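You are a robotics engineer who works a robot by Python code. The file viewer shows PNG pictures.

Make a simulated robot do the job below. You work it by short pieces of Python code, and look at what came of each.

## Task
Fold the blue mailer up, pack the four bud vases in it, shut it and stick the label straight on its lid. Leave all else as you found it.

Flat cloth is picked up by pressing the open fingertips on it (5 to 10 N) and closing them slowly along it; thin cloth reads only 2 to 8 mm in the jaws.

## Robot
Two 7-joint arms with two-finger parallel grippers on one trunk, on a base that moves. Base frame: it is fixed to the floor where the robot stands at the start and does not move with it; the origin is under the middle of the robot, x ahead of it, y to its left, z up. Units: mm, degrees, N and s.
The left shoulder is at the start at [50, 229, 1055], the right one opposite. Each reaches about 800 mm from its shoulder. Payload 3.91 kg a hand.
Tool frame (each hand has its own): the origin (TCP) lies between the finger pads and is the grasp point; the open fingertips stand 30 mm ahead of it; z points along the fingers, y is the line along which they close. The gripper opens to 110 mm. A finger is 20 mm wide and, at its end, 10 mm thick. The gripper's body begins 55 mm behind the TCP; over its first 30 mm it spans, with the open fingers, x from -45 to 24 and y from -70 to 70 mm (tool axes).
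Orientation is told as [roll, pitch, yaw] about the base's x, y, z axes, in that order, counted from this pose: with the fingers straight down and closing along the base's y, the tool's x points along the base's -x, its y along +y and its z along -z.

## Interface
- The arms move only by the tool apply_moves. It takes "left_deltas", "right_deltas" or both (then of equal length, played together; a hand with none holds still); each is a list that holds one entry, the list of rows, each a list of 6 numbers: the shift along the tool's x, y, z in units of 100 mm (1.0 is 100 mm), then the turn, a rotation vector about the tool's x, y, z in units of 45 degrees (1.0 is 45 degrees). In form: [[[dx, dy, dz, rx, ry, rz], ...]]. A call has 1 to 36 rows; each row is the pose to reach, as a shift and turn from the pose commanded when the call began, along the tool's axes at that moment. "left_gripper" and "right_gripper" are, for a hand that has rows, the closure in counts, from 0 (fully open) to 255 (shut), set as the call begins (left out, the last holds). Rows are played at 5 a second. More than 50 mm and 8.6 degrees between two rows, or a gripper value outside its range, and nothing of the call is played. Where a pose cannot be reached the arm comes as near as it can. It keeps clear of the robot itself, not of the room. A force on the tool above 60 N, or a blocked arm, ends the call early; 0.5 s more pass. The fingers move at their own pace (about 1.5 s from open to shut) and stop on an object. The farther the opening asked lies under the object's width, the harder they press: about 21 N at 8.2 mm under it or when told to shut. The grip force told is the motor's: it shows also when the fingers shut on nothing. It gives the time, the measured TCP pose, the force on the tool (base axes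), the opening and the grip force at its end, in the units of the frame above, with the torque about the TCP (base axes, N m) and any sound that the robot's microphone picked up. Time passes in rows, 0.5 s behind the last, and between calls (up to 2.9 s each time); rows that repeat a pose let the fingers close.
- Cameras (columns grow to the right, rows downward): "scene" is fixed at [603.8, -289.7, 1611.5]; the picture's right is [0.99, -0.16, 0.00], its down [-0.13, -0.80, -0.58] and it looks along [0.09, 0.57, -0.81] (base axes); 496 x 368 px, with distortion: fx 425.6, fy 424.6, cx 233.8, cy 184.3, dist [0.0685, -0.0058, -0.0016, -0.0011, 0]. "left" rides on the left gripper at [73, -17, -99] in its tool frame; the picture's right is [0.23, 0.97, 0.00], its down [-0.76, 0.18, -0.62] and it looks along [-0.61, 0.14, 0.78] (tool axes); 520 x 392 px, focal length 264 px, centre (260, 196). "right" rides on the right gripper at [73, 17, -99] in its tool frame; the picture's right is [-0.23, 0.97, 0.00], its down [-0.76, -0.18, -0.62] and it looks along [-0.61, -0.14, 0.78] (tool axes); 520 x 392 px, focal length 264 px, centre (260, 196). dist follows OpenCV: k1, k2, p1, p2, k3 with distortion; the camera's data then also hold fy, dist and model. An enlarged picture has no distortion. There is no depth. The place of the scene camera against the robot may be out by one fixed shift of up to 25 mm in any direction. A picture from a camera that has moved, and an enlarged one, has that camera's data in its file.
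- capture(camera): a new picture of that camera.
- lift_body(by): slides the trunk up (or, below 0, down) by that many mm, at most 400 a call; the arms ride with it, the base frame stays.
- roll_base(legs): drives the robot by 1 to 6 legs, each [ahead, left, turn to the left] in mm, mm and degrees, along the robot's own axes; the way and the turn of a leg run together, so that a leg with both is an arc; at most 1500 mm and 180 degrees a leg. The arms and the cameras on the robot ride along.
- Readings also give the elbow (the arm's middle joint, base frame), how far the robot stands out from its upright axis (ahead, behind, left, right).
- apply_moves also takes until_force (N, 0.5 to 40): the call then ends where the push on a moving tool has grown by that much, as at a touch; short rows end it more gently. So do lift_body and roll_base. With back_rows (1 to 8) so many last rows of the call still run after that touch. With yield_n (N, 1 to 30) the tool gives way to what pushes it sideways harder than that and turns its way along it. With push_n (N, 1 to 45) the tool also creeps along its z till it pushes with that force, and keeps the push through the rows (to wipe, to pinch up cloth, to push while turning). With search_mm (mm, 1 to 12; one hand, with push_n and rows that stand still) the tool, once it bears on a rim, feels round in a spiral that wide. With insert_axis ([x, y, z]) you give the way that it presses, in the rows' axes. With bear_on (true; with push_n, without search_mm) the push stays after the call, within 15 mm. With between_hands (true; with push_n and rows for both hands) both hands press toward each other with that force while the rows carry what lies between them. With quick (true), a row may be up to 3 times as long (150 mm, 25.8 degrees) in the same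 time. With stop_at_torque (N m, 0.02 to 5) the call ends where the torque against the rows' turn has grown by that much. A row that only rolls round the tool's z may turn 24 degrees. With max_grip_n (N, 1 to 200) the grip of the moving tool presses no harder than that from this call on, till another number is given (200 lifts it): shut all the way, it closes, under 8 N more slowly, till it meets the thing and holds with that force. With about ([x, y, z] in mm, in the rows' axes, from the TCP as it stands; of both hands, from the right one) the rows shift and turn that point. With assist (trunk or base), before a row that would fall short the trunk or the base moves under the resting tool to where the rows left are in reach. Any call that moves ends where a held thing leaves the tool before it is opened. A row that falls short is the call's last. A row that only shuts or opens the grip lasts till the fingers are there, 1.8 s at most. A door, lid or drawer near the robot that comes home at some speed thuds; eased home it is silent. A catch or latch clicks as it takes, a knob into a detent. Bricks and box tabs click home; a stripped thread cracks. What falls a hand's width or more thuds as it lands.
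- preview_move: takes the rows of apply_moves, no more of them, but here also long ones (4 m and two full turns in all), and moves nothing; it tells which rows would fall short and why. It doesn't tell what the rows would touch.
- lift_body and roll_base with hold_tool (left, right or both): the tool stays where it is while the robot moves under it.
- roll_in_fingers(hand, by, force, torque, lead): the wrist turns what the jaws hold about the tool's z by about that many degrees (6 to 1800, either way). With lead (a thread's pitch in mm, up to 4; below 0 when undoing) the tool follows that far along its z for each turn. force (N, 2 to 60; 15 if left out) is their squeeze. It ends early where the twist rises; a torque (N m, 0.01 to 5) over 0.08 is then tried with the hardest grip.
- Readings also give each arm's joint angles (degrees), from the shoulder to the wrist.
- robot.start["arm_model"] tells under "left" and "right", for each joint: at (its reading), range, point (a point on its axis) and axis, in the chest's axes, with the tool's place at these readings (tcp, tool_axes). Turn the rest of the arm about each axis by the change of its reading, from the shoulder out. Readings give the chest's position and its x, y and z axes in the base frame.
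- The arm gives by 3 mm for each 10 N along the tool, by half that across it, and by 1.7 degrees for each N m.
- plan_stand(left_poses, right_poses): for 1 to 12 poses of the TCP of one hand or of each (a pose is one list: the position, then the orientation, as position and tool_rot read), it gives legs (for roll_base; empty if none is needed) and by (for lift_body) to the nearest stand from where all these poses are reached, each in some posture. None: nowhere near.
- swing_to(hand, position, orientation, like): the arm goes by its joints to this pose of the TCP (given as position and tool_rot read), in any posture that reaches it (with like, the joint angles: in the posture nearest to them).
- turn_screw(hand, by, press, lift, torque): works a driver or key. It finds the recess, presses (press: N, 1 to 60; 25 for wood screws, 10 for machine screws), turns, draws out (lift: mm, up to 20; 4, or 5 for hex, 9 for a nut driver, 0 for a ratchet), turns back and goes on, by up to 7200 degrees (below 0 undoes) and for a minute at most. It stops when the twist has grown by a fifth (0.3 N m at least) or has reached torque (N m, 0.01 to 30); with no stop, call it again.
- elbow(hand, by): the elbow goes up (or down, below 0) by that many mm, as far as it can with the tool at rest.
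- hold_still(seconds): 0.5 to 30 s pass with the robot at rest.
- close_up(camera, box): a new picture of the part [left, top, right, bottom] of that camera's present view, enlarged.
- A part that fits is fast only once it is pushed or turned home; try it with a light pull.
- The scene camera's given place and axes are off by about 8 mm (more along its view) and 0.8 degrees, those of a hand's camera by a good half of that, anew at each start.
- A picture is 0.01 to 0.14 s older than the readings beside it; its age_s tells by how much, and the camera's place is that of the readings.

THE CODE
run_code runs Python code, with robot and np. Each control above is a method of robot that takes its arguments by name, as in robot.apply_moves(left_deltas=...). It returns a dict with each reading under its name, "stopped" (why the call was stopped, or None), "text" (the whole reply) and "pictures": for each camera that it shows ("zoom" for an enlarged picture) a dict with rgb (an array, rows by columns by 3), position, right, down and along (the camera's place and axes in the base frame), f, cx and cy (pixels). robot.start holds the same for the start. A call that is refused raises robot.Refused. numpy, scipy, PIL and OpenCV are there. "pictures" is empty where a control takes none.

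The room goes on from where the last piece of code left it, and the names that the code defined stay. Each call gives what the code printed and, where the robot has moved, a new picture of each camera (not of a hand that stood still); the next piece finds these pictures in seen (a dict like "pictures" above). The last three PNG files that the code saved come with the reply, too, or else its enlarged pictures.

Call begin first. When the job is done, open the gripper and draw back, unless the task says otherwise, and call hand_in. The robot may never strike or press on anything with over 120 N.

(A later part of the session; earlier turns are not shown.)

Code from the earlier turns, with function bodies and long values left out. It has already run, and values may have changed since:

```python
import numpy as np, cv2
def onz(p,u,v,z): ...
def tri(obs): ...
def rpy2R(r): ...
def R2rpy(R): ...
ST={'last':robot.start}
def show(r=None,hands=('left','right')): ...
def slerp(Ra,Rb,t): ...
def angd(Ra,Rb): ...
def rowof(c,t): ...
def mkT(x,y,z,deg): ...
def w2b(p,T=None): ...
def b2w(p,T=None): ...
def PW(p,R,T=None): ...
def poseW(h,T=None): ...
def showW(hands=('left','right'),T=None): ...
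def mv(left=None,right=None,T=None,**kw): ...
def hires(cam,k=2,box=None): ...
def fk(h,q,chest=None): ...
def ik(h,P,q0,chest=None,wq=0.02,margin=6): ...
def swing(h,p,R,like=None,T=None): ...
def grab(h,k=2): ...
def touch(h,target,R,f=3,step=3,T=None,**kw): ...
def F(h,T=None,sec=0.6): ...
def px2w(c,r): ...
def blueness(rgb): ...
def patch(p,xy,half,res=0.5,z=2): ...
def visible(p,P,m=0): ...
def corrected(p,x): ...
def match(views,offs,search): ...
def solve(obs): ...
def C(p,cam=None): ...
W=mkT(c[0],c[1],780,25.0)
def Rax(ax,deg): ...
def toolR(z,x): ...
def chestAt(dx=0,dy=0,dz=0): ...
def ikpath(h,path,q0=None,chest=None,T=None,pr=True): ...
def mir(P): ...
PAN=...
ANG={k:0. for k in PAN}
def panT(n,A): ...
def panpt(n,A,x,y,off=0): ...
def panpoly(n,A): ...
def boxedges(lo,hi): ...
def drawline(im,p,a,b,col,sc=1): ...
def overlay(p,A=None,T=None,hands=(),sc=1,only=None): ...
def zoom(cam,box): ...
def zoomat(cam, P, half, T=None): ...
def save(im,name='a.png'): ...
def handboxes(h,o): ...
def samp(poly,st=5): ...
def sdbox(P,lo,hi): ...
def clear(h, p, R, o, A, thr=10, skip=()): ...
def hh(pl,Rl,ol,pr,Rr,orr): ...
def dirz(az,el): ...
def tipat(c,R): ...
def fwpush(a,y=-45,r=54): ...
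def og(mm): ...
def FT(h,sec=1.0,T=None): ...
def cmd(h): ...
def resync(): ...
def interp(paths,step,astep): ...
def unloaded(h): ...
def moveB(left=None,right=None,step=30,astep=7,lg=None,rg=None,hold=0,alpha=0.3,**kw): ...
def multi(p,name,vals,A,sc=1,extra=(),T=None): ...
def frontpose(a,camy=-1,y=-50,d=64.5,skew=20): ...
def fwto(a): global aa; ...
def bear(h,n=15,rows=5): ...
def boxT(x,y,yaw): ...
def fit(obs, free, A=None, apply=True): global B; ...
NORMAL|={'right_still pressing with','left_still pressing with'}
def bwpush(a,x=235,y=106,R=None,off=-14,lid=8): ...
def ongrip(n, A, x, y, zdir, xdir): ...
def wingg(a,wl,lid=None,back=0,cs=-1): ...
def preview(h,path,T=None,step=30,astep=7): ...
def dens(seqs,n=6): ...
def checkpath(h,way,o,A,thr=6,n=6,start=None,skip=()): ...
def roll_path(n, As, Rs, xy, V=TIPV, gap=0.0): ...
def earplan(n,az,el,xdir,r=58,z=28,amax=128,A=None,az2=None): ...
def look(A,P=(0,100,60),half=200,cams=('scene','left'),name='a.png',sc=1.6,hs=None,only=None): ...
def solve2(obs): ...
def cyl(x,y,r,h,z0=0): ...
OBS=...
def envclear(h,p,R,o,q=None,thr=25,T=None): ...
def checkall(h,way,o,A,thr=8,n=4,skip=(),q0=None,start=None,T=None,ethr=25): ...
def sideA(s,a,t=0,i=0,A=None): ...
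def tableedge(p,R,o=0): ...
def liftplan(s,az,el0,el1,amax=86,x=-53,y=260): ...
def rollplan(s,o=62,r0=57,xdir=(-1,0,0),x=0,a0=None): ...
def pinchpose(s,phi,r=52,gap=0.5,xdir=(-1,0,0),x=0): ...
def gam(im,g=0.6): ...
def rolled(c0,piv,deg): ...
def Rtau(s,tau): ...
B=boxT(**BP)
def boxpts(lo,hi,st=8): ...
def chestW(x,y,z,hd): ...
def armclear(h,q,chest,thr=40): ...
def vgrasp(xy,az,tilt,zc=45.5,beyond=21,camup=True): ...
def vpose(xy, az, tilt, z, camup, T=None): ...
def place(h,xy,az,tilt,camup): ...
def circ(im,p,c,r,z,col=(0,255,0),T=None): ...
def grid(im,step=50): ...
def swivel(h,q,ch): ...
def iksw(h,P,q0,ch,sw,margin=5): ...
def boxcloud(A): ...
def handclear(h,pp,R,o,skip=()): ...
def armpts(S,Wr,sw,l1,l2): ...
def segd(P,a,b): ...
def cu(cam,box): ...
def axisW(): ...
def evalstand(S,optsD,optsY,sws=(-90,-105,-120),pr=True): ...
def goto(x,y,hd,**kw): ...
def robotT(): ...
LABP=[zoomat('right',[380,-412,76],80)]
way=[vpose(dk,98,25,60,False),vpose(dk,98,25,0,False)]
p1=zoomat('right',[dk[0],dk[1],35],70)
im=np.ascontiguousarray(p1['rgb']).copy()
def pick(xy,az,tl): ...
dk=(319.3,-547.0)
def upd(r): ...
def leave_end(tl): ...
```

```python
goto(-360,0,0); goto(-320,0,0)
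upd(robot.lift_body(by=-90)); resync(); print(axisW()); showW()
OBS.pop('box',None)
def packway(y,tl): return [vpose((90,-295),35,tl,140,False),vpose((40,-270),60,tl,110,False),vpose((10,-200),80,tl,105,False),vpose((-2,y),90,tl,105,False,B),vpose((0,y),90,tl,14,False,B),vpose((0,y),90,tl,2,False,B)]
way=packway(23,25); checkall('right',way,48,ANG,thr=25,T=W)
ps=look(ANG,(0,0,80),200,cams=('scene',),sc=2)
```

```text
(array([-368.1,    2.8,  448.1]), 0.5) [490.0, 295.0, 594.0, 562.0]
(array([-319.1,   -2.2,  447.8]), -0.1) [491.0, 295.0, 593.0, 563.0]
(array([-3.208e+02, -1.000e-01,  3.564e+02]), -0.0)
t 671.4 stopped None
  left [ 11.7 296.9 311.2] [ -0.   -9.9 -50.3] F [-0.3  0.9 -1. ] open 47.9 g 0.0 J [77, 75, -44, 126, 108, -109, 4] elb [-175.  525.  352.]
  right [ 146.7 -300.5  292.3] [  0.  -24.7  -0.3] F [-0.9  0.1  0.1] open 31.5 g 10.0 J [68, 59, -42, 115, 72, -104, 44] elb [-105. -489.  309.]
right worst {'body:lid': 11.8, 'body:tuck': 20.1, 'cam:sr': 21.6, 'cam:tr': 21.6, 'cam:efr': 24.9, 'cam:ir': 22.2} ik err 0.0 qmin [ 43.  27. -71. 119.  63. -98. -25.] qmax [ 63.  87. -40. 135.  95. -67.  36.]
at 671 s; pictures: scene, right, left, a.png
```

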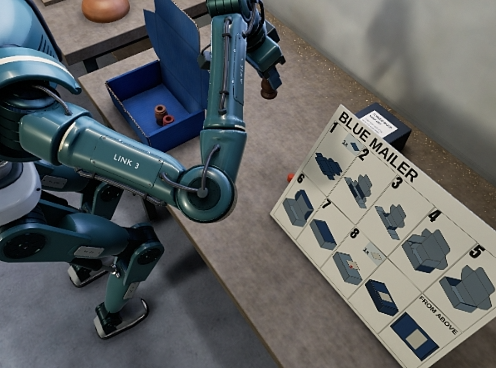

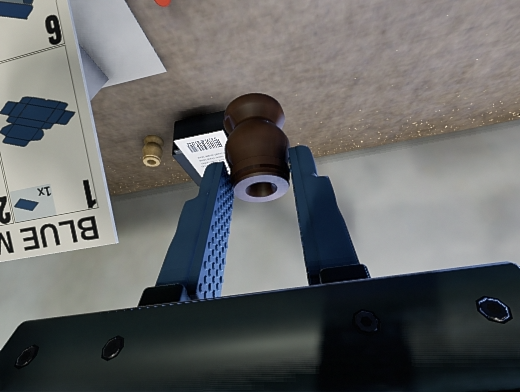

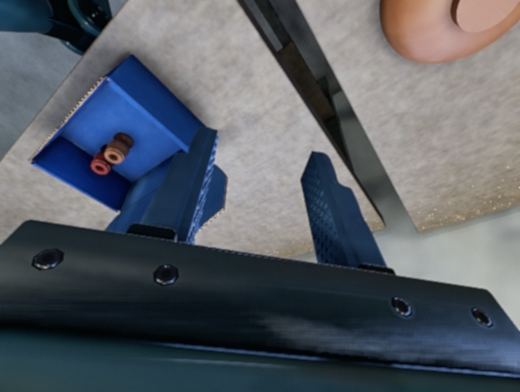

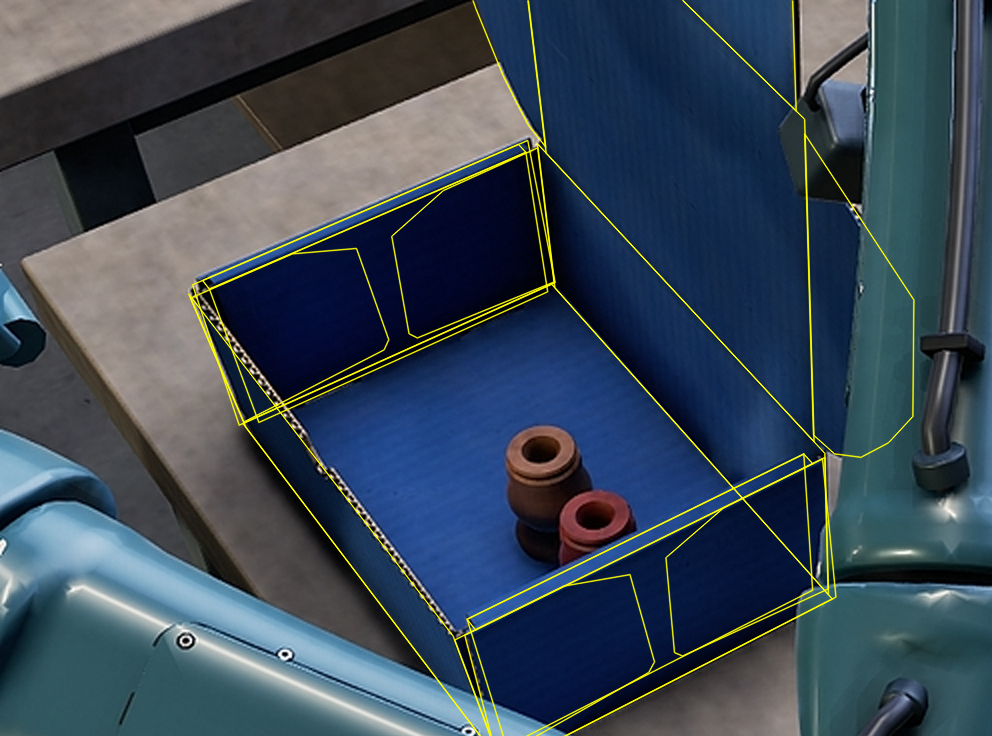

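```python
mv(right=way[:4],step=28,astep=6,hold=1); showW(('right',),T=B)
place('right',(0,23),90,25,False); showW(('right',),T=B)
p1=zoomat('right',[1,-10,30],120,T=B); save(p1['rgb'],'a.png')
```

```text
t 676.6 stopped None
  right [ -2.   11.8 165.5] [ -0.1 -25.2  90.2] F [0.1 0.7 0.3] open 31.5 g 10.2 J [59, 27, -62, 124, 74, -90, -4] elb [ -40. -342.  217.]
  !! stopped in row 10 (right hand): the force on the tool changed by as much as was asked; the commanded pose now lies on the row's line, as far along as the tool got
t 681.0 stopped stopped in row 10 (right hand): the force on the tool changed by as much as was asked; the commanded pose now lies on the row's line, as far along as the tool got
  right [ 2.2 12.2 67.7] [ -0.1 -25.2  90.2] F [ 0.7 -0.1  0.9] open 31.5 g 9.6 J [48, 30, -69, 119, 62, -80, -11] elb [ -75. -352.  178.]
foot z 3.4
t 684.7 stopped None
  right [ -5.   12.4 142.1] [ -0.1 -25.2  90.2] F [-0.3 -0.3 -0.2] open 46.5 g 0.0 J [56, 28, -64, 124, 71, -88, -5] elb [ -47. -345.  204.]
at 685 s; pictures: scene, right, a.png
```

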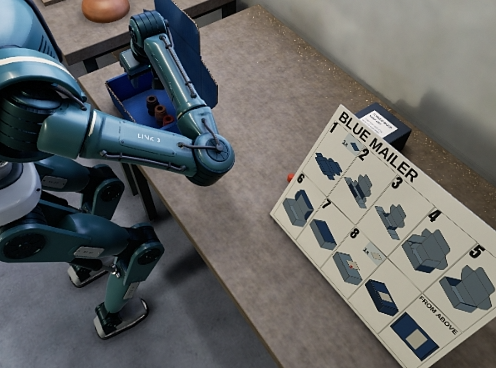

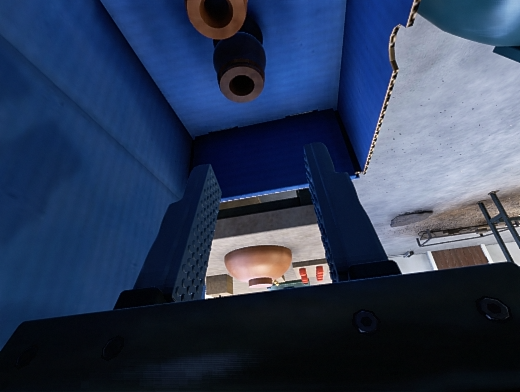

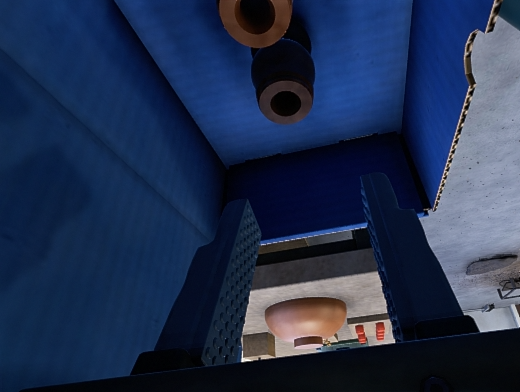

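```python
mv(right=[way[3],way[2],way[1],way[0],vpose((155,-300),0,25,225,False)],step=32,astep=7,hold=1,rg=og(48))
upd(robot.lift_body(by=95)); resync(); print(axisW()); showW()
goto(-365,0,0); goto(-365,-1300,0); goto(-200,-1300,90); showW(('right',))
T=robotT()
mv(right=[((660,-340,365),rpy2R([0,-28,0]))],T=T,step=30,astep=8,hold=1); showW(('right',)); print(ST['last']['stands out'])
```

```text
(array([-319.2,    1.4,  451.2]), -0.1)
t 691.1 stopped None
  left [ 12.1 296.3 405.5] [ -0.   -9.9 -50.3] F [ 0.1 -0.3  0. ] open 47.9 g 0.1 J [77, 75, -44, 126, 108, -109, 4] elb [-177.  525.  442.]
  right [ 143.6 -298.8  385.7] [ -0.3 -25.    0. ] F [ 1.  -0.2  1.1] open 47.6 g 0.1 J [69, 60, -42, 116, 73, -104, 45] elb [-111. -490.  404.]
(array([-364.8,   -1.1,  450. ]), -0.0) [486.0, 295.0, 594.0, 563.0]
(array([ -368.4, -1312. ,   451. ]), -0.1) [485.0, 295.0, 593.0, 563.0]
(array([ -198.3, -1299.6,   451.3]), 90.2) [485.0, 295.0, 593.0, 563.0]
t 709.3 stopped None
  right [  98.1 -836.7  387.2] [ -0.3 -25.   90.2] F [ 0.1 -0.  -0.7] open 47.6 g 0.0 J [69, 60, -42, 116, 73, -104, 45] elb [  287. -1087.   401.]
t 711.4 stopped None
  right [ 137.  -638.4  365.7] [ -0.  -27.9  90.4] F [-0.1  0.2  0.2] open 47.6 g 0.0 J [79, 37, -49, 63, 57, -88, 15] elb [ 205. -994.  412.]
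[684.0, 295.0, 594.0, 475.0]
at 711 s; pictures: scene, right, left
```

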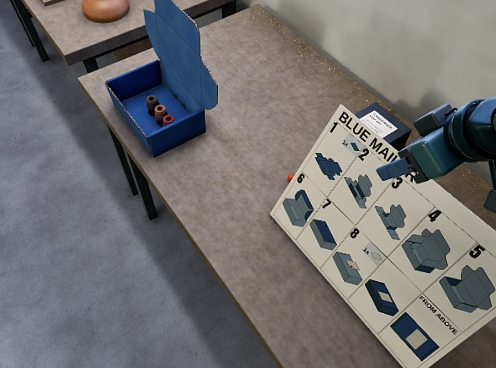

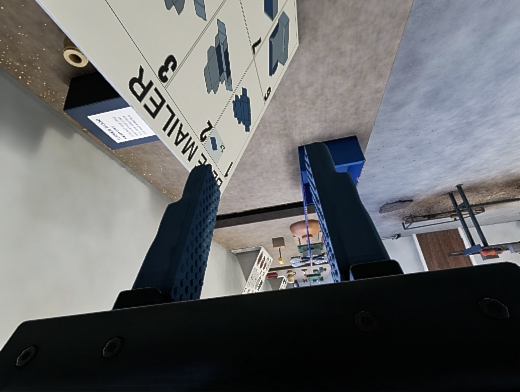

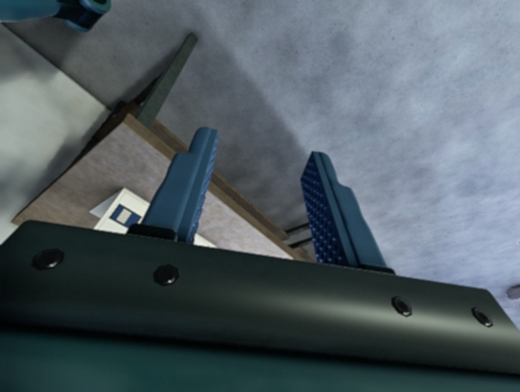

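```python
goto(20,-1300,90); goto(22,-1252,90)
upd(robot.lift_body(by=-128)); resync(); print(axisW()); showW(('right',))
yl=(395.3,-532.6)
OBS.pop('yellow',None)
way=[vpose(yl,82,30,70,False),vpose(yl,82,30,0,False)]
checkall('right',way,48,None,T=W,ethr=50)
mv(right=way[:1],step=20,hold=2); showW(('right',))
p1=zoomat('right',[yl[0],yl[1],35],70); im=np.ascontiguousarray(p1['rgb']).copy(); circ(im,p1,yl,17.5,0); circ(im,p1,yl,14,49,(255,255,0))
save(np.hstack([p1['rgb'],im]),'a.png')
```

```text
(array([   17.8, -1300.4,   451.2]), 90.2) [684.0, 295.0, 594.0, 474.0]
(array([   22.3, -1253.1,   450.8]), 90.2) [684.0, 295.0, 594.0, 475.0]
(array([   23.4, -1251.6,   325. ]), 90.2)
t 717.4 stopped None
  right [ 360.6 -590.6  237.7] [  0.1 -28.   90.3] F [-0.9  0.6 -0.7] open 47.6 g 0.1 J [78, 37, -49, 64, 57, -88, 15] elb [ 428. -947.  286.]
right worst {'tip+:disp': 41.4, 'tip-:disp': 49.5, 'fin+:disp': 49.9} ik err 0.0 qmin [ 67.  29. -52.  41.  50. -84.  15.] qmax [ 76.  37. -49.  61.  55. -63.  16.]
t 719.1 stopped None
  right [ 392.4 -543.6  133.7] [ -0.1 -29.9  81.9] F [-0.  -0.8  0.4] open 47.6 g 0.0 J [73, 31, -50, 45, 50, -71, 15] elb [ 395. -938.  257.]
at 719 s; pictures: scene, right, left, a.png
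```

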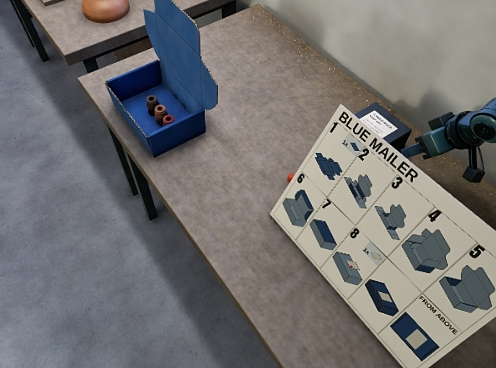

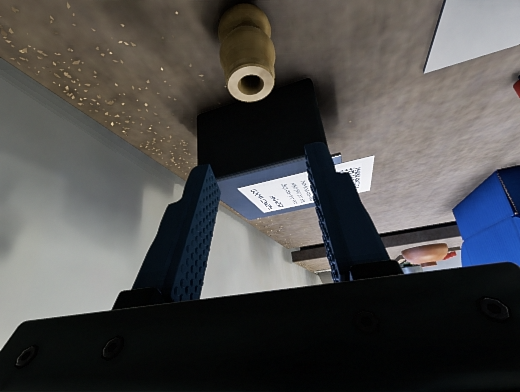

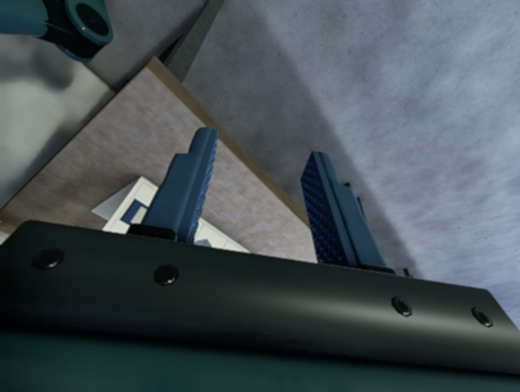

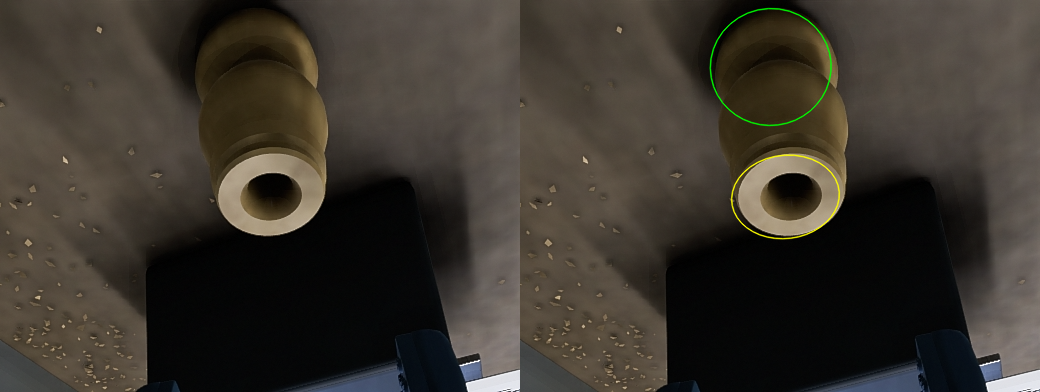

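```python
X=b2w(onz(p1,272,195,780+49)); print(X.round(1))
LABP.append(zoomat('right',[380,-412,76],80))
yl=(394.0,-532.4)
pick(yl,82,30)
```

```text
[ 393.2 -533.3   49. ]
t 722.3 stopped None
  right [ 391.6 -545.3   63.4] [ -0.2 -29.9  82. ] F [0.3 0.4 0.4] open 47.6 g 0.0 J [67, 28, -50, 41, 48, -63, 14] elb [ 385. -937.  226.]
t 725.1 stopped None
  right [ 391.7 -545.3   63.4] [ -0.2 -29.9  82. ] F [0.7 0.1 0.2] open 31.2 g 10.3 J [67, 28, -50, 41, 48, -63, 14] elb [ 385. -937.  226.]
t 726.4 stopped None
  right [ 391.8 -544.3   93.2] [ -0.2 -29.9  82. ] F [-0.4  0.2 -0.2] open 31.2 g 9.8 J [69, 30, -49, 43, 48, -67, 15] elb [ 392. -938.  238.]
at 726 s; pictures: scene, right, a.png
```

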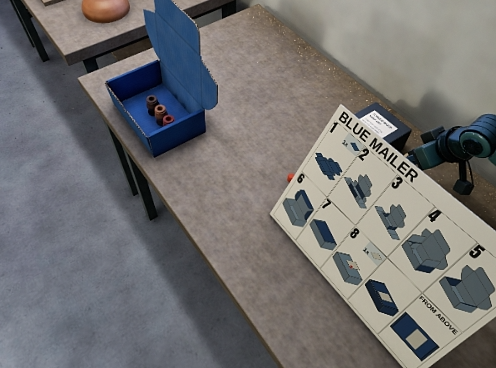

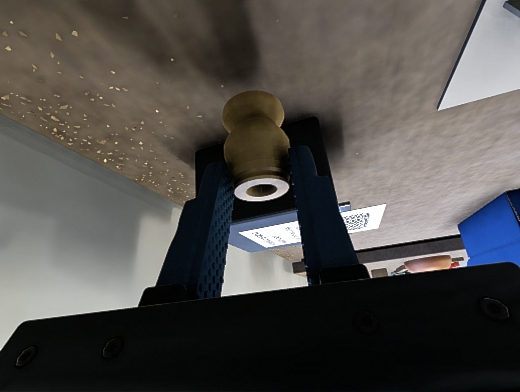

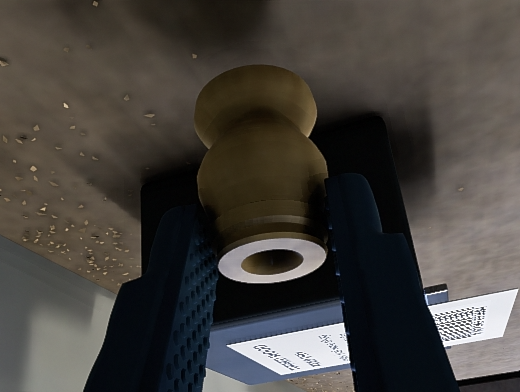

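```python
LABP.append(zoomat('right',[350,-412,76],45)); save(np.hstack([LABP[2]['rgb'],LABP[3]['rgb']]),'b.png')
leave_end(30)
goto(-360,0,0); goto(-320,0,0)
upd(robot.lift_body(by=-90)); resync(); print(axisW()); showW()
way=packway(68,30); checkall('right',way,48,ANG,thr=25,T=W)
```

```text
t 728.9 stopped None
  right [ 357.  -581.3  253.4] [  0.2 -30.1  92. ] F [ 0.2 -1.5 -0.3] open 31.2 g 9.7 J [79, 36, -47, 62, 56, -88, 12] elb [ 418. -945.  291.]
t 731.2 stopped None
  right [ 356.6 -581.5  377.8] [  0.2 -30.1  92. ] F [ 0.8 -0.2 -0.2] open 31.2 g 9.9 J [81, 36, -49, 62, 57, -87, 13] elb [ 424. -943.  419.]
(array([ -198.4, -1300. ,   445.4]), 90.3) [694.0, 295.0, 593.0, 471.0]
t 733.9 stopped None
  right [ 133.9 -629.1  378.1] [  0.1 -30.1  92.2] F [ 0.9 -0.4 -1. ] open 31.2 g 10.1 J [81, 36, -49, 61, 57, -87, 13] elb [ 198. -990.  416.]
(array([ -360.4, -1301.5,   445.4]), 90.2) [492.0, 295.0, 593.0, 569.0]
(array([ -360.6, -1301.7,   445.4]), 0.6) [492.0, 295.0, 593.0, 569.0]
t 742.5 stopped None
  right [  111.1 -1595.    377. ] [ -0.1 -29.7   0.6] F [ 0.6  0.2 -0.6] open 31.2 g 9.8 J [66, 62, -40, 118, 69, -100, 44] elb [ -154. -1794.   392.]
(array([-352.9,   -5.3,  444.1]), -0.7) [492.0, 295.0, 593.0, 569.0]
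(array([-319.5,    1. ,  445. ]), -0.1) [492.0, 295.0, 593.0, 569.0]
(array([-319.4,   -0.8,  353.5]), -0.1)
t 757.4 stopped None
  left [ 12.5 298.1 312.7] [ -0.   -9.9 -50.4] F [-0.   0.7  0.1] open 47.9 g 0.0 J [80, 75, -46, 126, 108, -109, 4] elb [-173.  525.  349.]
  right [ 149.8 -301.7  289.8] [  0.1 -29.8  -0.1] F [-0.  -0.1  0.5] open 31.2 g 10.4 J [66, 62, -41, 118, 70, -100, 44] elb [-119. -495.  304.]
right worst {'body:lid': 11.5, 'body:tuck': 20.1, 'body:fw': 23.7, 'body:bw': 23.5} ik err 0.0 qmin [ 42.  22. -74. 115.  62. -92. -30.] qmax [ 62.  91. -39. 135. 100. -58.  37.]
at 757 s; pictures: scene, right, left, b.png
```

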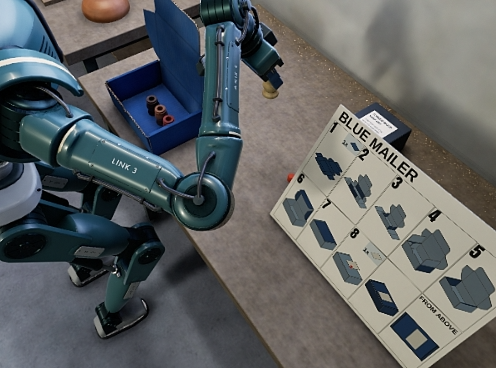

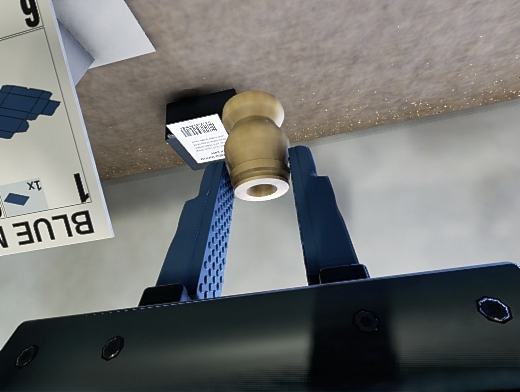

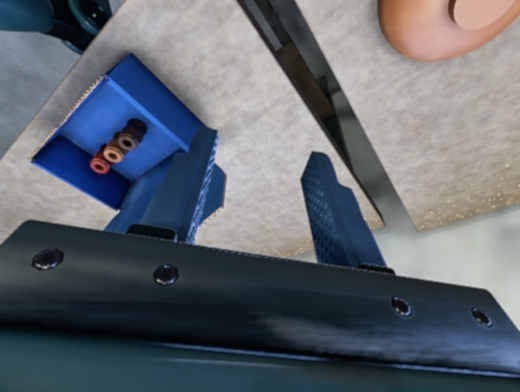

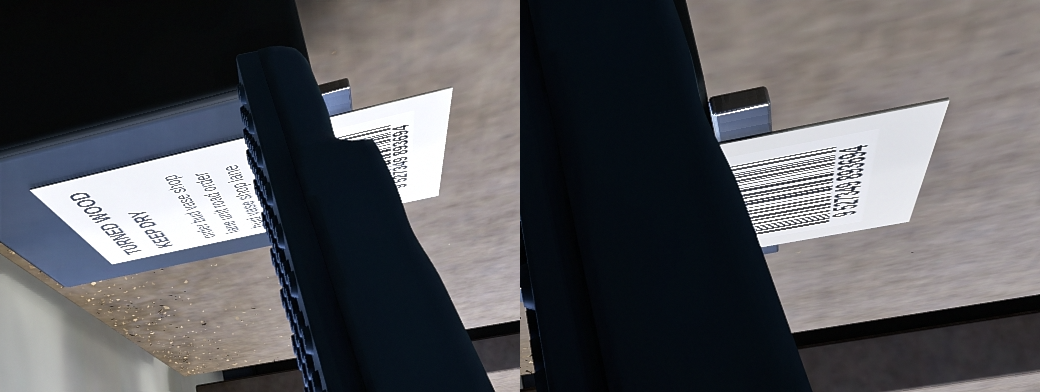

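```python
mv(right=way[:4],step=28,astep=6,hold=1); showW(('right',),T=B)
place('right',(0,68),90,30,False); showW(('right',),T=B)
mv(right=[vpose((-3,-60),90,25,110,False,B),vpose((10,-200),80,25,110,False),vpose((40,-270),60,22,120,False)],step=30,astep=7,hold=2); showW(T=B)
ps=look(ANG,(0,0,80),200,cams=('scene','left'),sc=1.5)
```

```text
t 762.9 stopped None
  right [ -2.   57.1 165.9] [ -0.3 -29.9  90.3] F [0.3 0.5 0.1] open 31.2 g 10.3 J [58, 21, -63, 121, 70, -86, -1] elb [ -28. -311.  207.]
  !! stopped in row 9 (right hand): the force on the tool changed by as much as was asked; the commanded pose now lies on the row's line, as far along as the tool got
t 767.0 stopped stopped in row 9 (right hand): the force on the tool changed by as much as was asked; the commanded pose now lies on the row's line, as far along as the tool got
  right [ 0.1 55.7 66.7] [  0.2 -29.9  89.9] F [-0.7 -0.7  1.1] open 31.2 g 10.1 J [48, 24, -71, 116, 60, -76, -9] elb [ -61. -324.  165.]
foot z 3.4
t 770.4 stopped None
  right [ -5.1  56.9 141.2] [  0.2 -29.9  89.9] F [ 0.1 -0.4 -0.2] open 46.2 g 0.1 J [56, 22, -65, 121, 68, -84, -3] elb [ -36. -317.  195.]
t 773.5 stopped None
  left [ -3.2 309.1 312.5] [  0.   -9.9 -50.3] F [ 0.5  0.6 -0.2] open 47.9 g 0.1 J [80, 75, -46, 126, 108, -109, 4] elb [-190.  537.  349.]
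  right [  18.1 -266.6  185.2] [  0.  -22.   59.8] F [ 0.4  0.  -0.6] open 46.2 g 0.0 J [44, 84, -40, 131, 95, -74, -16] elb [-244. -525.  331.]
at 774 s; pictures: scene, right, a.png
```

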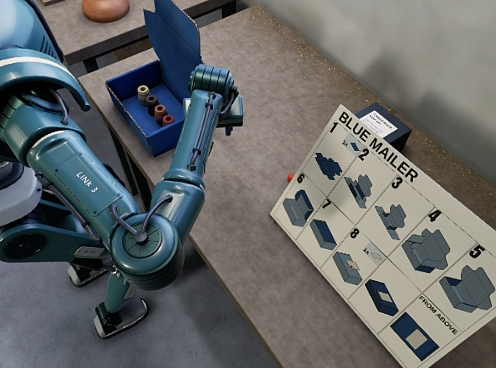

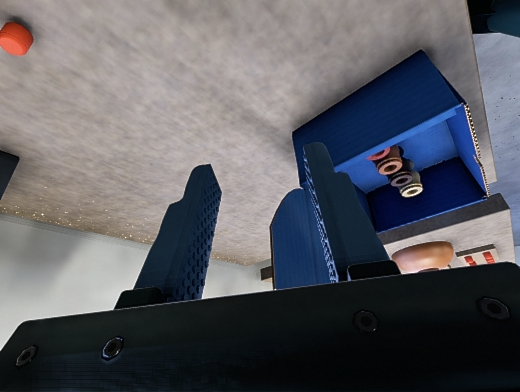

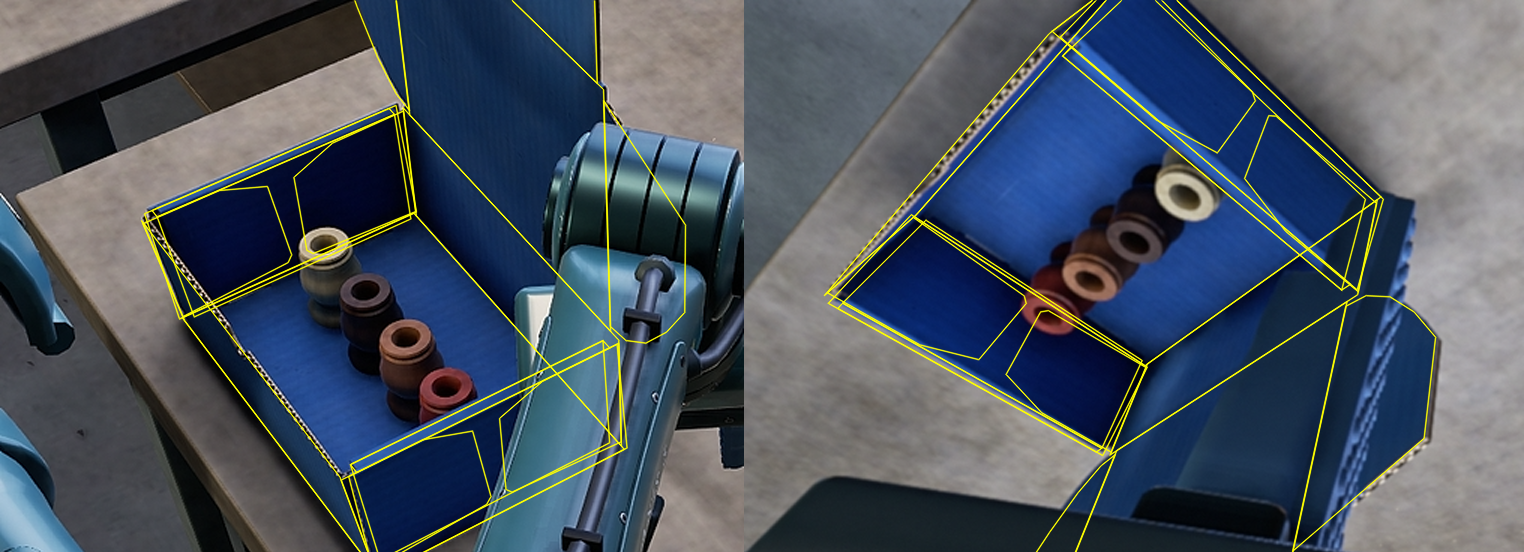

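```python
for n in ('lid','tuck','wl','wr','bw','fw','sl','tl','il'): print(n,PAN[n][:3],np.round(PAN[n][3],1).tolist())
z1=zoom('scene',[400,225,496,300]); z2=zoom('scene',[272,165,352,225]); z3=zoom('scene',[295,200,375,260])
save(np.hstack([z1['rgb'][:366],z2['rgb'][:366],z3['rgb'][:366]]),'a.png')
```

```text
lid ('bw', (154.7, 0), (0, -1)) [[154.7, -107.0], [154.7, 107.0], [304.2, 107.0], [304.2, -107.0]]
tuck ('lid', (304.2, 0), (0, -1)) [[304.2, -101.5], [304.2, 101.5], [358.0, 101.5], [371.0, 95.0], [376.0, 82.0], [376.0, -82.0], [371.0, -95.0], [358.0, -101.5]]
wl ('lid', (0, 106.8), (1, 0)) [[158.0, 106.8], [160.0, 122.0], [173.0, 141.0], [195.0, 160.0], [220.0, 176.0], [273.0, 176.0], [298.0, 106.8]]
wr ('lid', (0, -106.8), (-1, 0)) [[158.0, -106.8], [160.0, -122.0], [173.0, -141.0], [195.0, -160.0], [220.0, -176.0], [273.0, -176.0], [298.0, -106.8]]
bw ('floor', (76.7, 0), (0, -1)) [[76.7, -114.8], [76.7, 114.8], [154.7, 114.8], [154.7, -114.8]]
fw ('floor', (-76.7, 0), (0, 1)) [[-76.7, -114.8], [-76.7, 114.8], [-154.7, 114.8], [-154.7, -114.8]]
sl ('floor', (0, 117.8), (1, 0)) [[-78.5, 117.8], [78.5, 117.8], [78.5, 196.7], [-78.5, 196.7]]
tl ('sl', (0, 196.7), (1, 0)) [[-74.0, 196.7], [74.0, 196.7], [74.0, 203.2], [-74.0, 203.2]]
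il ('tl', (0, 203.2), (1, 0)) [[-74.0, 203.2], [74.0, 203.2], [71.5, 279.3], [-71.5, 279.3]]
at 774 s; pictures: a.png
```

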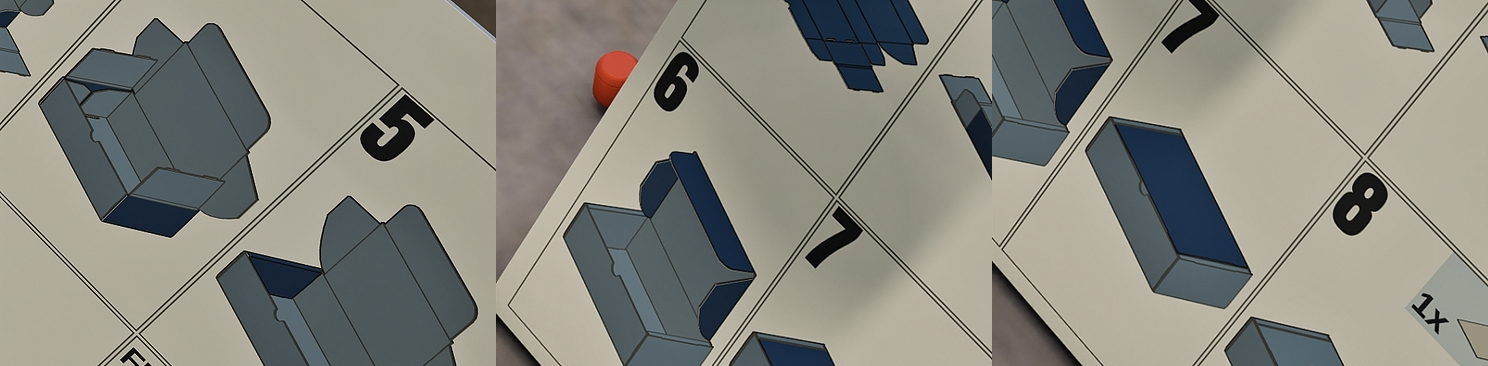

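```python
def wingpose(h,A,back=0,d=50,r=134,lean=6):
    s=1 if h=='left' else -1; n='wl' if h=='left' else 'wr'
    zd=np.array([-np.cos(np.radians(lean)),-s*np.sin(np.radians(lean)),0]); 
    # fingertip centre on the wing at radial r-30, depth d
    c=np.array([154.7+r-30,s*(106.8+d),0])-(30+back)*zd
    return ongrip(n,A,c[0],c[1],zd,[0,s,0])
def AA(**k): a=dict(ANG); a.update(k); return a
seq=[AA(wl=w,wr=w) for w in (0,30,60,91)]+[AA(wl=91,wr=91,lid=l) for l in (15,30,45,58)]
for ax_,cz in ((-450,380),(-480,400)):
    ch=chestW(ax_,-12,cz,0)
    for h in ('left','right'):
        q=[70,50,-50,90,80,-90,-20]; print(h,ax_,cz)
        for A in seq:
            pp,R=wingpose(h,A); q,e=iksw(h,PW(pp,R,B),q,ch,-110 if h=='left' else 110)
            print('  ',A['wl'],A['lid'],pp.round(0),q.round(0).astype(int),round(e,1),clear(h,pp,R,2.3,A,14,skip=('wl','wr')) if ax_==-450 else '')
```

```text
left -450 380
   0 0 [ 89. 160. 213.] [  80   27  -67   71   82 -102  -48] 0.0 {}
   30 0 [ 63. 153. 214.] [  78   31  -66   82   81 -102  -11] 0.0 {}
   60 0 [ 43. 133. 215.] [  77   30  -66   89   78 -103   25] 0.0 {}
   91 0 [ 36. 106. 216.] [  77   25  -68   89   76 -105   60] 0.0 {'block:tuck': 12.5}
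   91 15 [  2. 106. 200.] [  71   32  -68  110   61 -101   70] 0.0 {'block:tuck': 12.5}
   91 30 [-26. 106. 175.] [ 63  36 -71 125  41 -99  78] 0.0 {'block:tuck': 12.5}
   91 45 [-47. 106. 144.] [ 55  38 -80 133  14 -96  85] 0.0 {'block:tuck': 12.5}
   91 58 [-59. 106. 113.] [ 49  38 -91 131 -12 -93  91] 0.0 {'block:tuck': 12.5, 'tip+:efl': 11.7, 'tip+:sl': 8.5, 'tip+:tl': 8.5, 'tip-:tl': 10.7, 'tip+:il': 8.6, 'tip-:il': 10.7}
right -450 380
   0 0 [  89. -160.  213.] [  80   27  -67   71   82 -102  -48] 0.0 {}
   30 0 [  63. -153.  214.] [  78   31  -66   82   81 -102  -11] 0.0 {}
   60 0 [  43. -133.  215.] [  77   30  -66   89   78 -103   25] 0.0 {}
   91 0 [  36. -106.  216.] [  77   26  -68   89   76 -105   60] 0.0 {'block:tuck': 12.5}
   91 15 [   2. -106.  200.] [  71   32  -68  110   61 -101   70] 0.0 {'block:tuck': 12.5}
   91 30 [ -26. -106.  175.] [ 63  36 -71 125  41 -99  78] 0.0 {'block:tuck': 12.5}
   91 45 [ -47. -106.  144.] [ 55  38 -80 133  13 -96  85] 0.0 {'block:tuck': 12.5}
   91 58 [ -59. -106.  113.] [ 49  39 -91 132 -12 -93  91] 0.0 {'block:tuck': 12.5, 'tip-:efr': 11.7, 'tip-:sr': 8.5, 'tip+:tr': 10.7, 'tip-:tr': 8.5, 'tip+:ir': 10.7, 'tip-:ir': 8.6}
left -480 400
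   0 0 [ 89. 160. 213.] [ 80  22 -68  59  80 -99 -55] 0.0 
   30 0 [ 63. 153. 214.] [ 77  27 -68  73  78 -99 -17] 0.0 
   60 0 [ 43. 133. 215.] [  76   27  -68   80   76 -100   19] 0.0 
   91 0 [ 36. 106. 216.] [  77   23  -69   81   73 -102   55] 0.0 
   91 15 [  2. 106. 200.] [ 70  30 -69 103  59 -97  66] 0.0 
   91 30 [-26. 106. 175.] [ 62  35 -72 118  39 -93  74] 0.0 
   91 45 [-47. 106. 144.] [ 54  37 -80 126  12 -90  82] 0.0 
   91 58 [-59. 106. 113.] [ 47  38 -88 124 -12 -86  90] 0.0 
right -480 400
   0 0 [  89. -160.  213.] [ 80  22 -68  59  80 -99 -55] 0.0 
   30 0 [  63. -153.  214.] [ 77  27 -68  73  78 -99 -17] 0.0 
   60 0 [  43. -133.  215.] [  76   27  -68   80   76 -100   20] 0.0 
   91 0 [  36. -106.  216.] [  77   23  -69   81   73 -102   55] 0.0 
   91 15 [   2. -106.  200.] [ 70  30 -69 103  59 -97  66] 0.0 
   91 30 [ -26. -106.  175.] [ 62  35 -72 118  39 -93  75] 0.0 
   91 45 [ -47. -106.  144.] [ 54  37 -79 126  12 -90  82] 0.0 
   91 58 [ -59. -106.  113.] [ 47  38 -88 124 -12 -86  90] 0.0
at 774 s; pictures: none, as the robot has not moved
```

```python
goto(-470,-12,0); upd(robot.lift_body(by=45)); resync(); print(axisW()); showW(T=B)
A=AA()
pL,RL=wingpose('left',A,back=55); pR,RR=wingpose('right',A,back=55); print(pL,R2rpy(RL),pR,R2rpy(RR))
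wl_=[((10,260,310),RL),(pL+[0,25,15],RL),(pL,RL)]; wr_=[((10,-260,290),RR),(pR+[0,-25,15],RR),(pR,RR)]
checkall('left',wl_,30,A,thr=25); checkall('right',wr_,30,A,thr=25)
```

```text
(array([-469. ,  -10.4,  352.4]), -0.1) [403.0, 295.0, 593.0, 602.0]
(array([-468.3,   -9.9,  395.1]), -0.1)
t 776.2 stopped None
  left [-155.9  298.   357.7] [ -0.   -9.8 -50.2] F [0.8 0.3 0.3] open 47.9 g 0.0 J [80, 74, -46, 126, 108, -109, 4] elb [-341.  526.  394.]
  right [-131.6 -278.2  228.8] [  0.  -22.2  59.9] F [-0.5  0.2 -0.1] open 46.2 g 0.0 J [44, 84, -40, 131, 96, -75, -16] elb [-393. -534.  376.]
[ 92.60489223 165.68491938 267.25939197] [ -3.4398396   -5.98926874 -89.64065246] [  92.60489223 -165.68491938  267.25939197] [ 3.4398396  -5.98926874 89.64065246]
left worst {} ik err 0.0 qmin [  79.   23.  -67.   61.   82. -113.  -55.] qmax [  86.   67.  -49.  118.  104. -106.   -6.]
right worst {} ik err 0.0 qmin [  53.   23.  -63.   62.   79. -113.  -56.] qmax [ 84.  71. -42. 121.  94. -90. -22.]
at 776 s; pictures: scene, right, left
```

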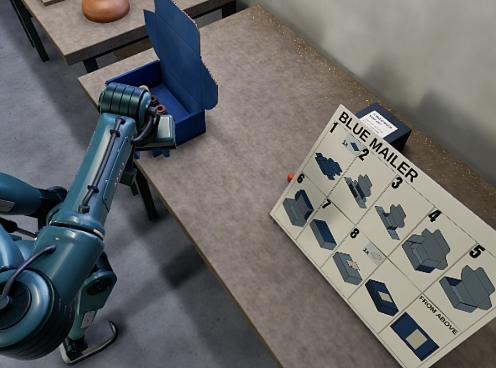

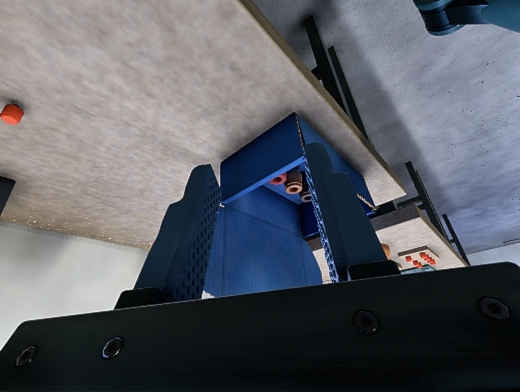

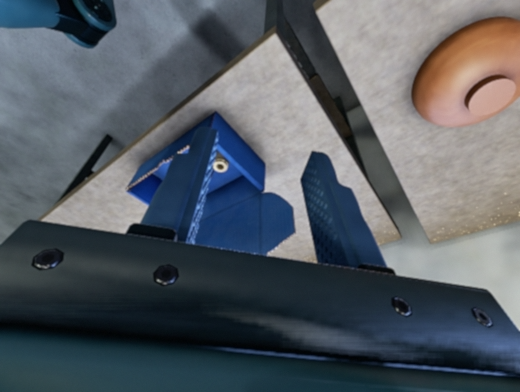

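```python
upd(robot.lift_body(by=35)); resync()
pL,RL=wingpose('left',A,back=45); pR,RR=wingpose('right',A,back=45)
wl_=[((10,260,300),RL),(pL+[0,20,12],RL),(pL,RL)]; wr_=[((10,-260,285),RR),(pR+[0,-20,12],RR),(pR,RR)]
mv(left=wl_,right=wr_,T=B,step=28,astep=7,hold=2,lg=og(36),rg=og(36)); showW(T=B); print(axisW())
PL_=zoomat('left',[85,120,130],120,T=B); PR_=zoomat('right',[85,-120,130],120,T=B)
save(np.hstack([gam(overlay(p,A,sc=1.8)) if False else overlay(p,A,sc=1.8) for p in (PL_,PR_)]),'a.png')
```

```text
t 780.5 stopped None
  left [ 91.8 164.7 257.6] [ -3.4  -5.9 -89.6] F [ 0.2 -0.2  0.1] open 36.3 g 0.0 J [82, 24, -70, 63, 83, -100, -53] elb [-146.  344.  396.]
  right [  92.2 -163.4  256.9] [ 3.5 -6.  89.4] F [ 0.5  0.1 -0.7] open 36.3 g 0.1 J [80, 24, -67, 63, 80, -101, -53] elb [-149. -339.  386.]
(array([-469. ,  -11. ,  430.6]), -0.1)
at 780 s; pictures: scene, right, left, a.png
```

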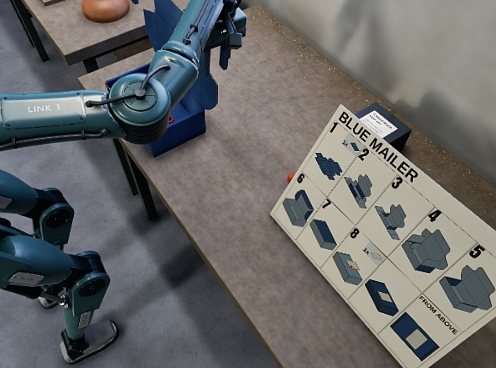

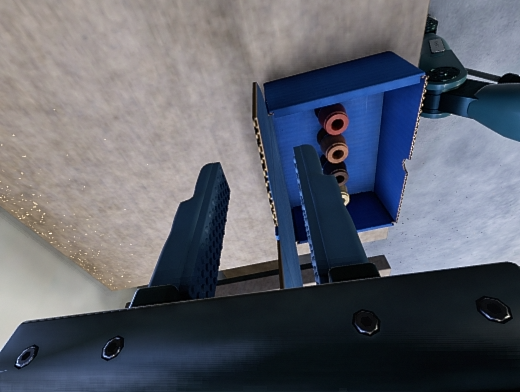

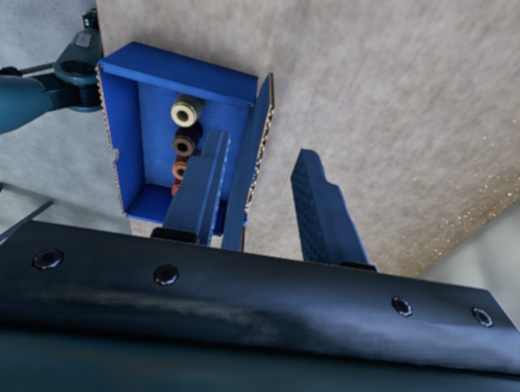

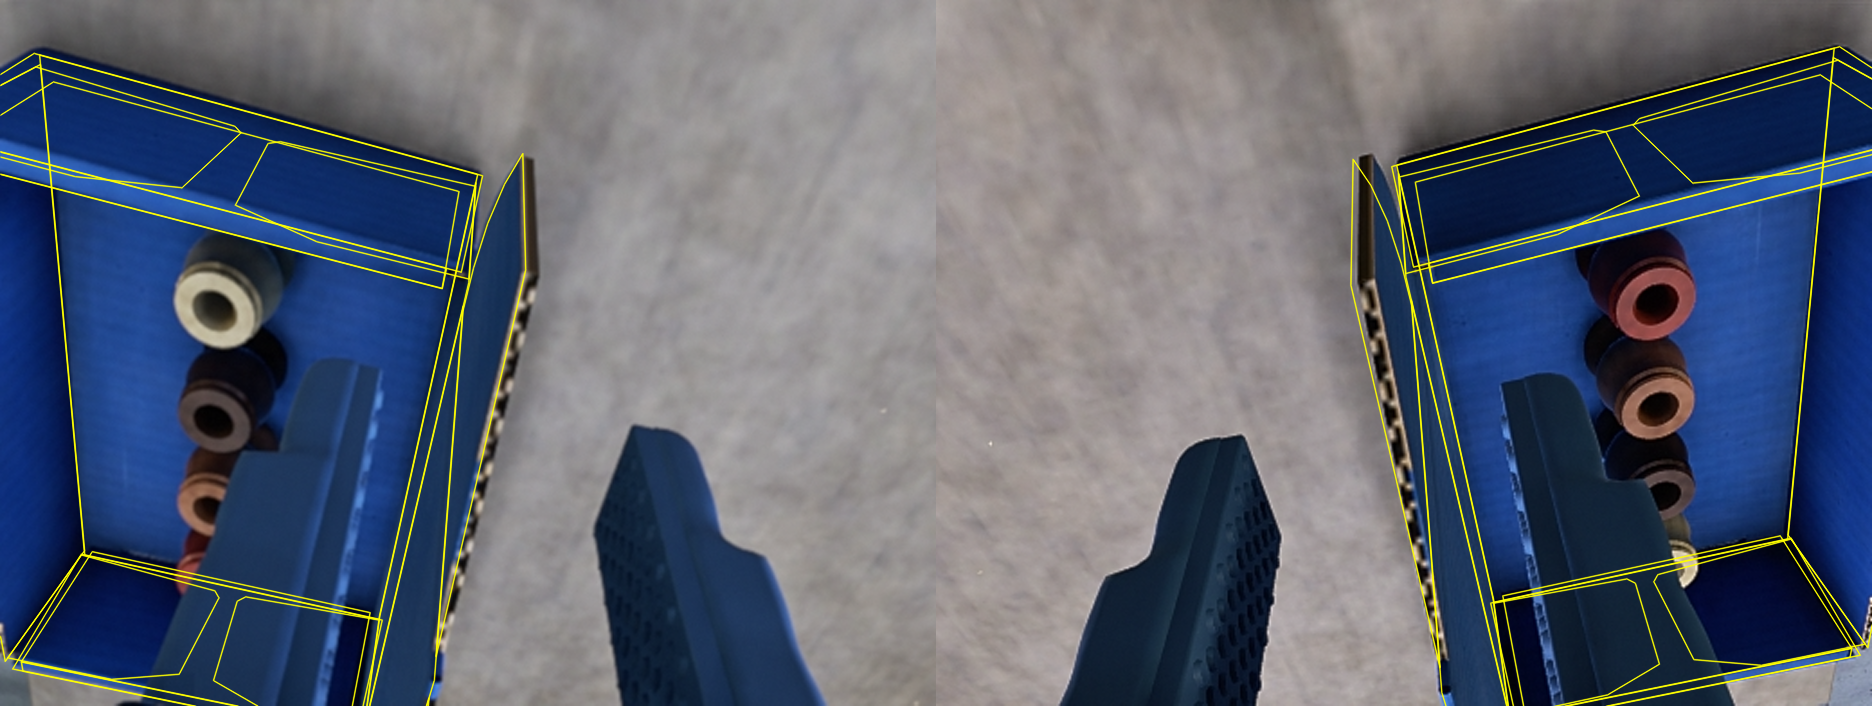

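```python
s_=1.8
obs=[(PL_,(529/s_,157/s_),'wl',(220,176)),(PL_,(532/s_,275/s_),'wl',(273,176)),(PL_,(441/s_,655/s_),'wl',(298,106.8)),
     (PR_,(430/s_,156/s_),'wr',(220,-176)),(PR_,(431/s_,279/s_),'wr',(273,-176)),(PR_,(508/s_,657/s_),'wr',(298,-106.8))]
fit(obs,['y','lid','wl','wr'],apply=False); fit(obs,['y','yaw','lid'],apply=False); fit(obs,['y','yaw','lid','wl','wr'],apply=False)
A=AA(wl=-1,wr=1.5)
mv(left=[wingpose('left',A,back=0)],right=[wingpose('right',A,back=0)],T=B,step=8,hold=2,until_force=3); showW(T=B)
PL_=zoomat('left',[85,140,180],70,T=B); PR_=zoomat('right',[85,-140,180],70,T=B)
save(np.hstack([overlay(p,A,sc=1.5,only=['wl','wr','lid']) for p in (PL_,PR_)]),'a.png')
```

```text
{'y': -13.0, 'lid': 0.0, 'wl': -1.2, 'wr': 2.3} res mm [0.1 0.2 1.3 0.5 0.  1.9]
{'y': -11.9, 'yaw': -0.7, 'lid': 0.2} res mm [0.3 0.4 0.8 0.7 0.3 1.6]
{'y': -12.0, 'yaw': -0.7, 'lid': 0.0, 'wl': 0.3, 'wr': 0.7} res mm [0.1 0.2 0.8 0.5 0.1 1.5]
t 783.5 stopped None
  left [ 92.1 160.8 212. ] [ -3.6  -5.9 -90.5] F [ 0.3  0.6 -0.3] open 36.3 g 0.0 J [77, 24, -72, 62, 81, -95, -54] elb [-151.  340.  377.]
  right [  86.8 -159.8  212.4] [ 3.5 -6.  88.4] F [-0.5  0.1  0.2] open 36.3 g 0.0 J [75, 25, -68, 65, 78, -97, -52] elb [-155. -340.  367.]
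at 784 s; pictures: scene, right, left, a.png
```

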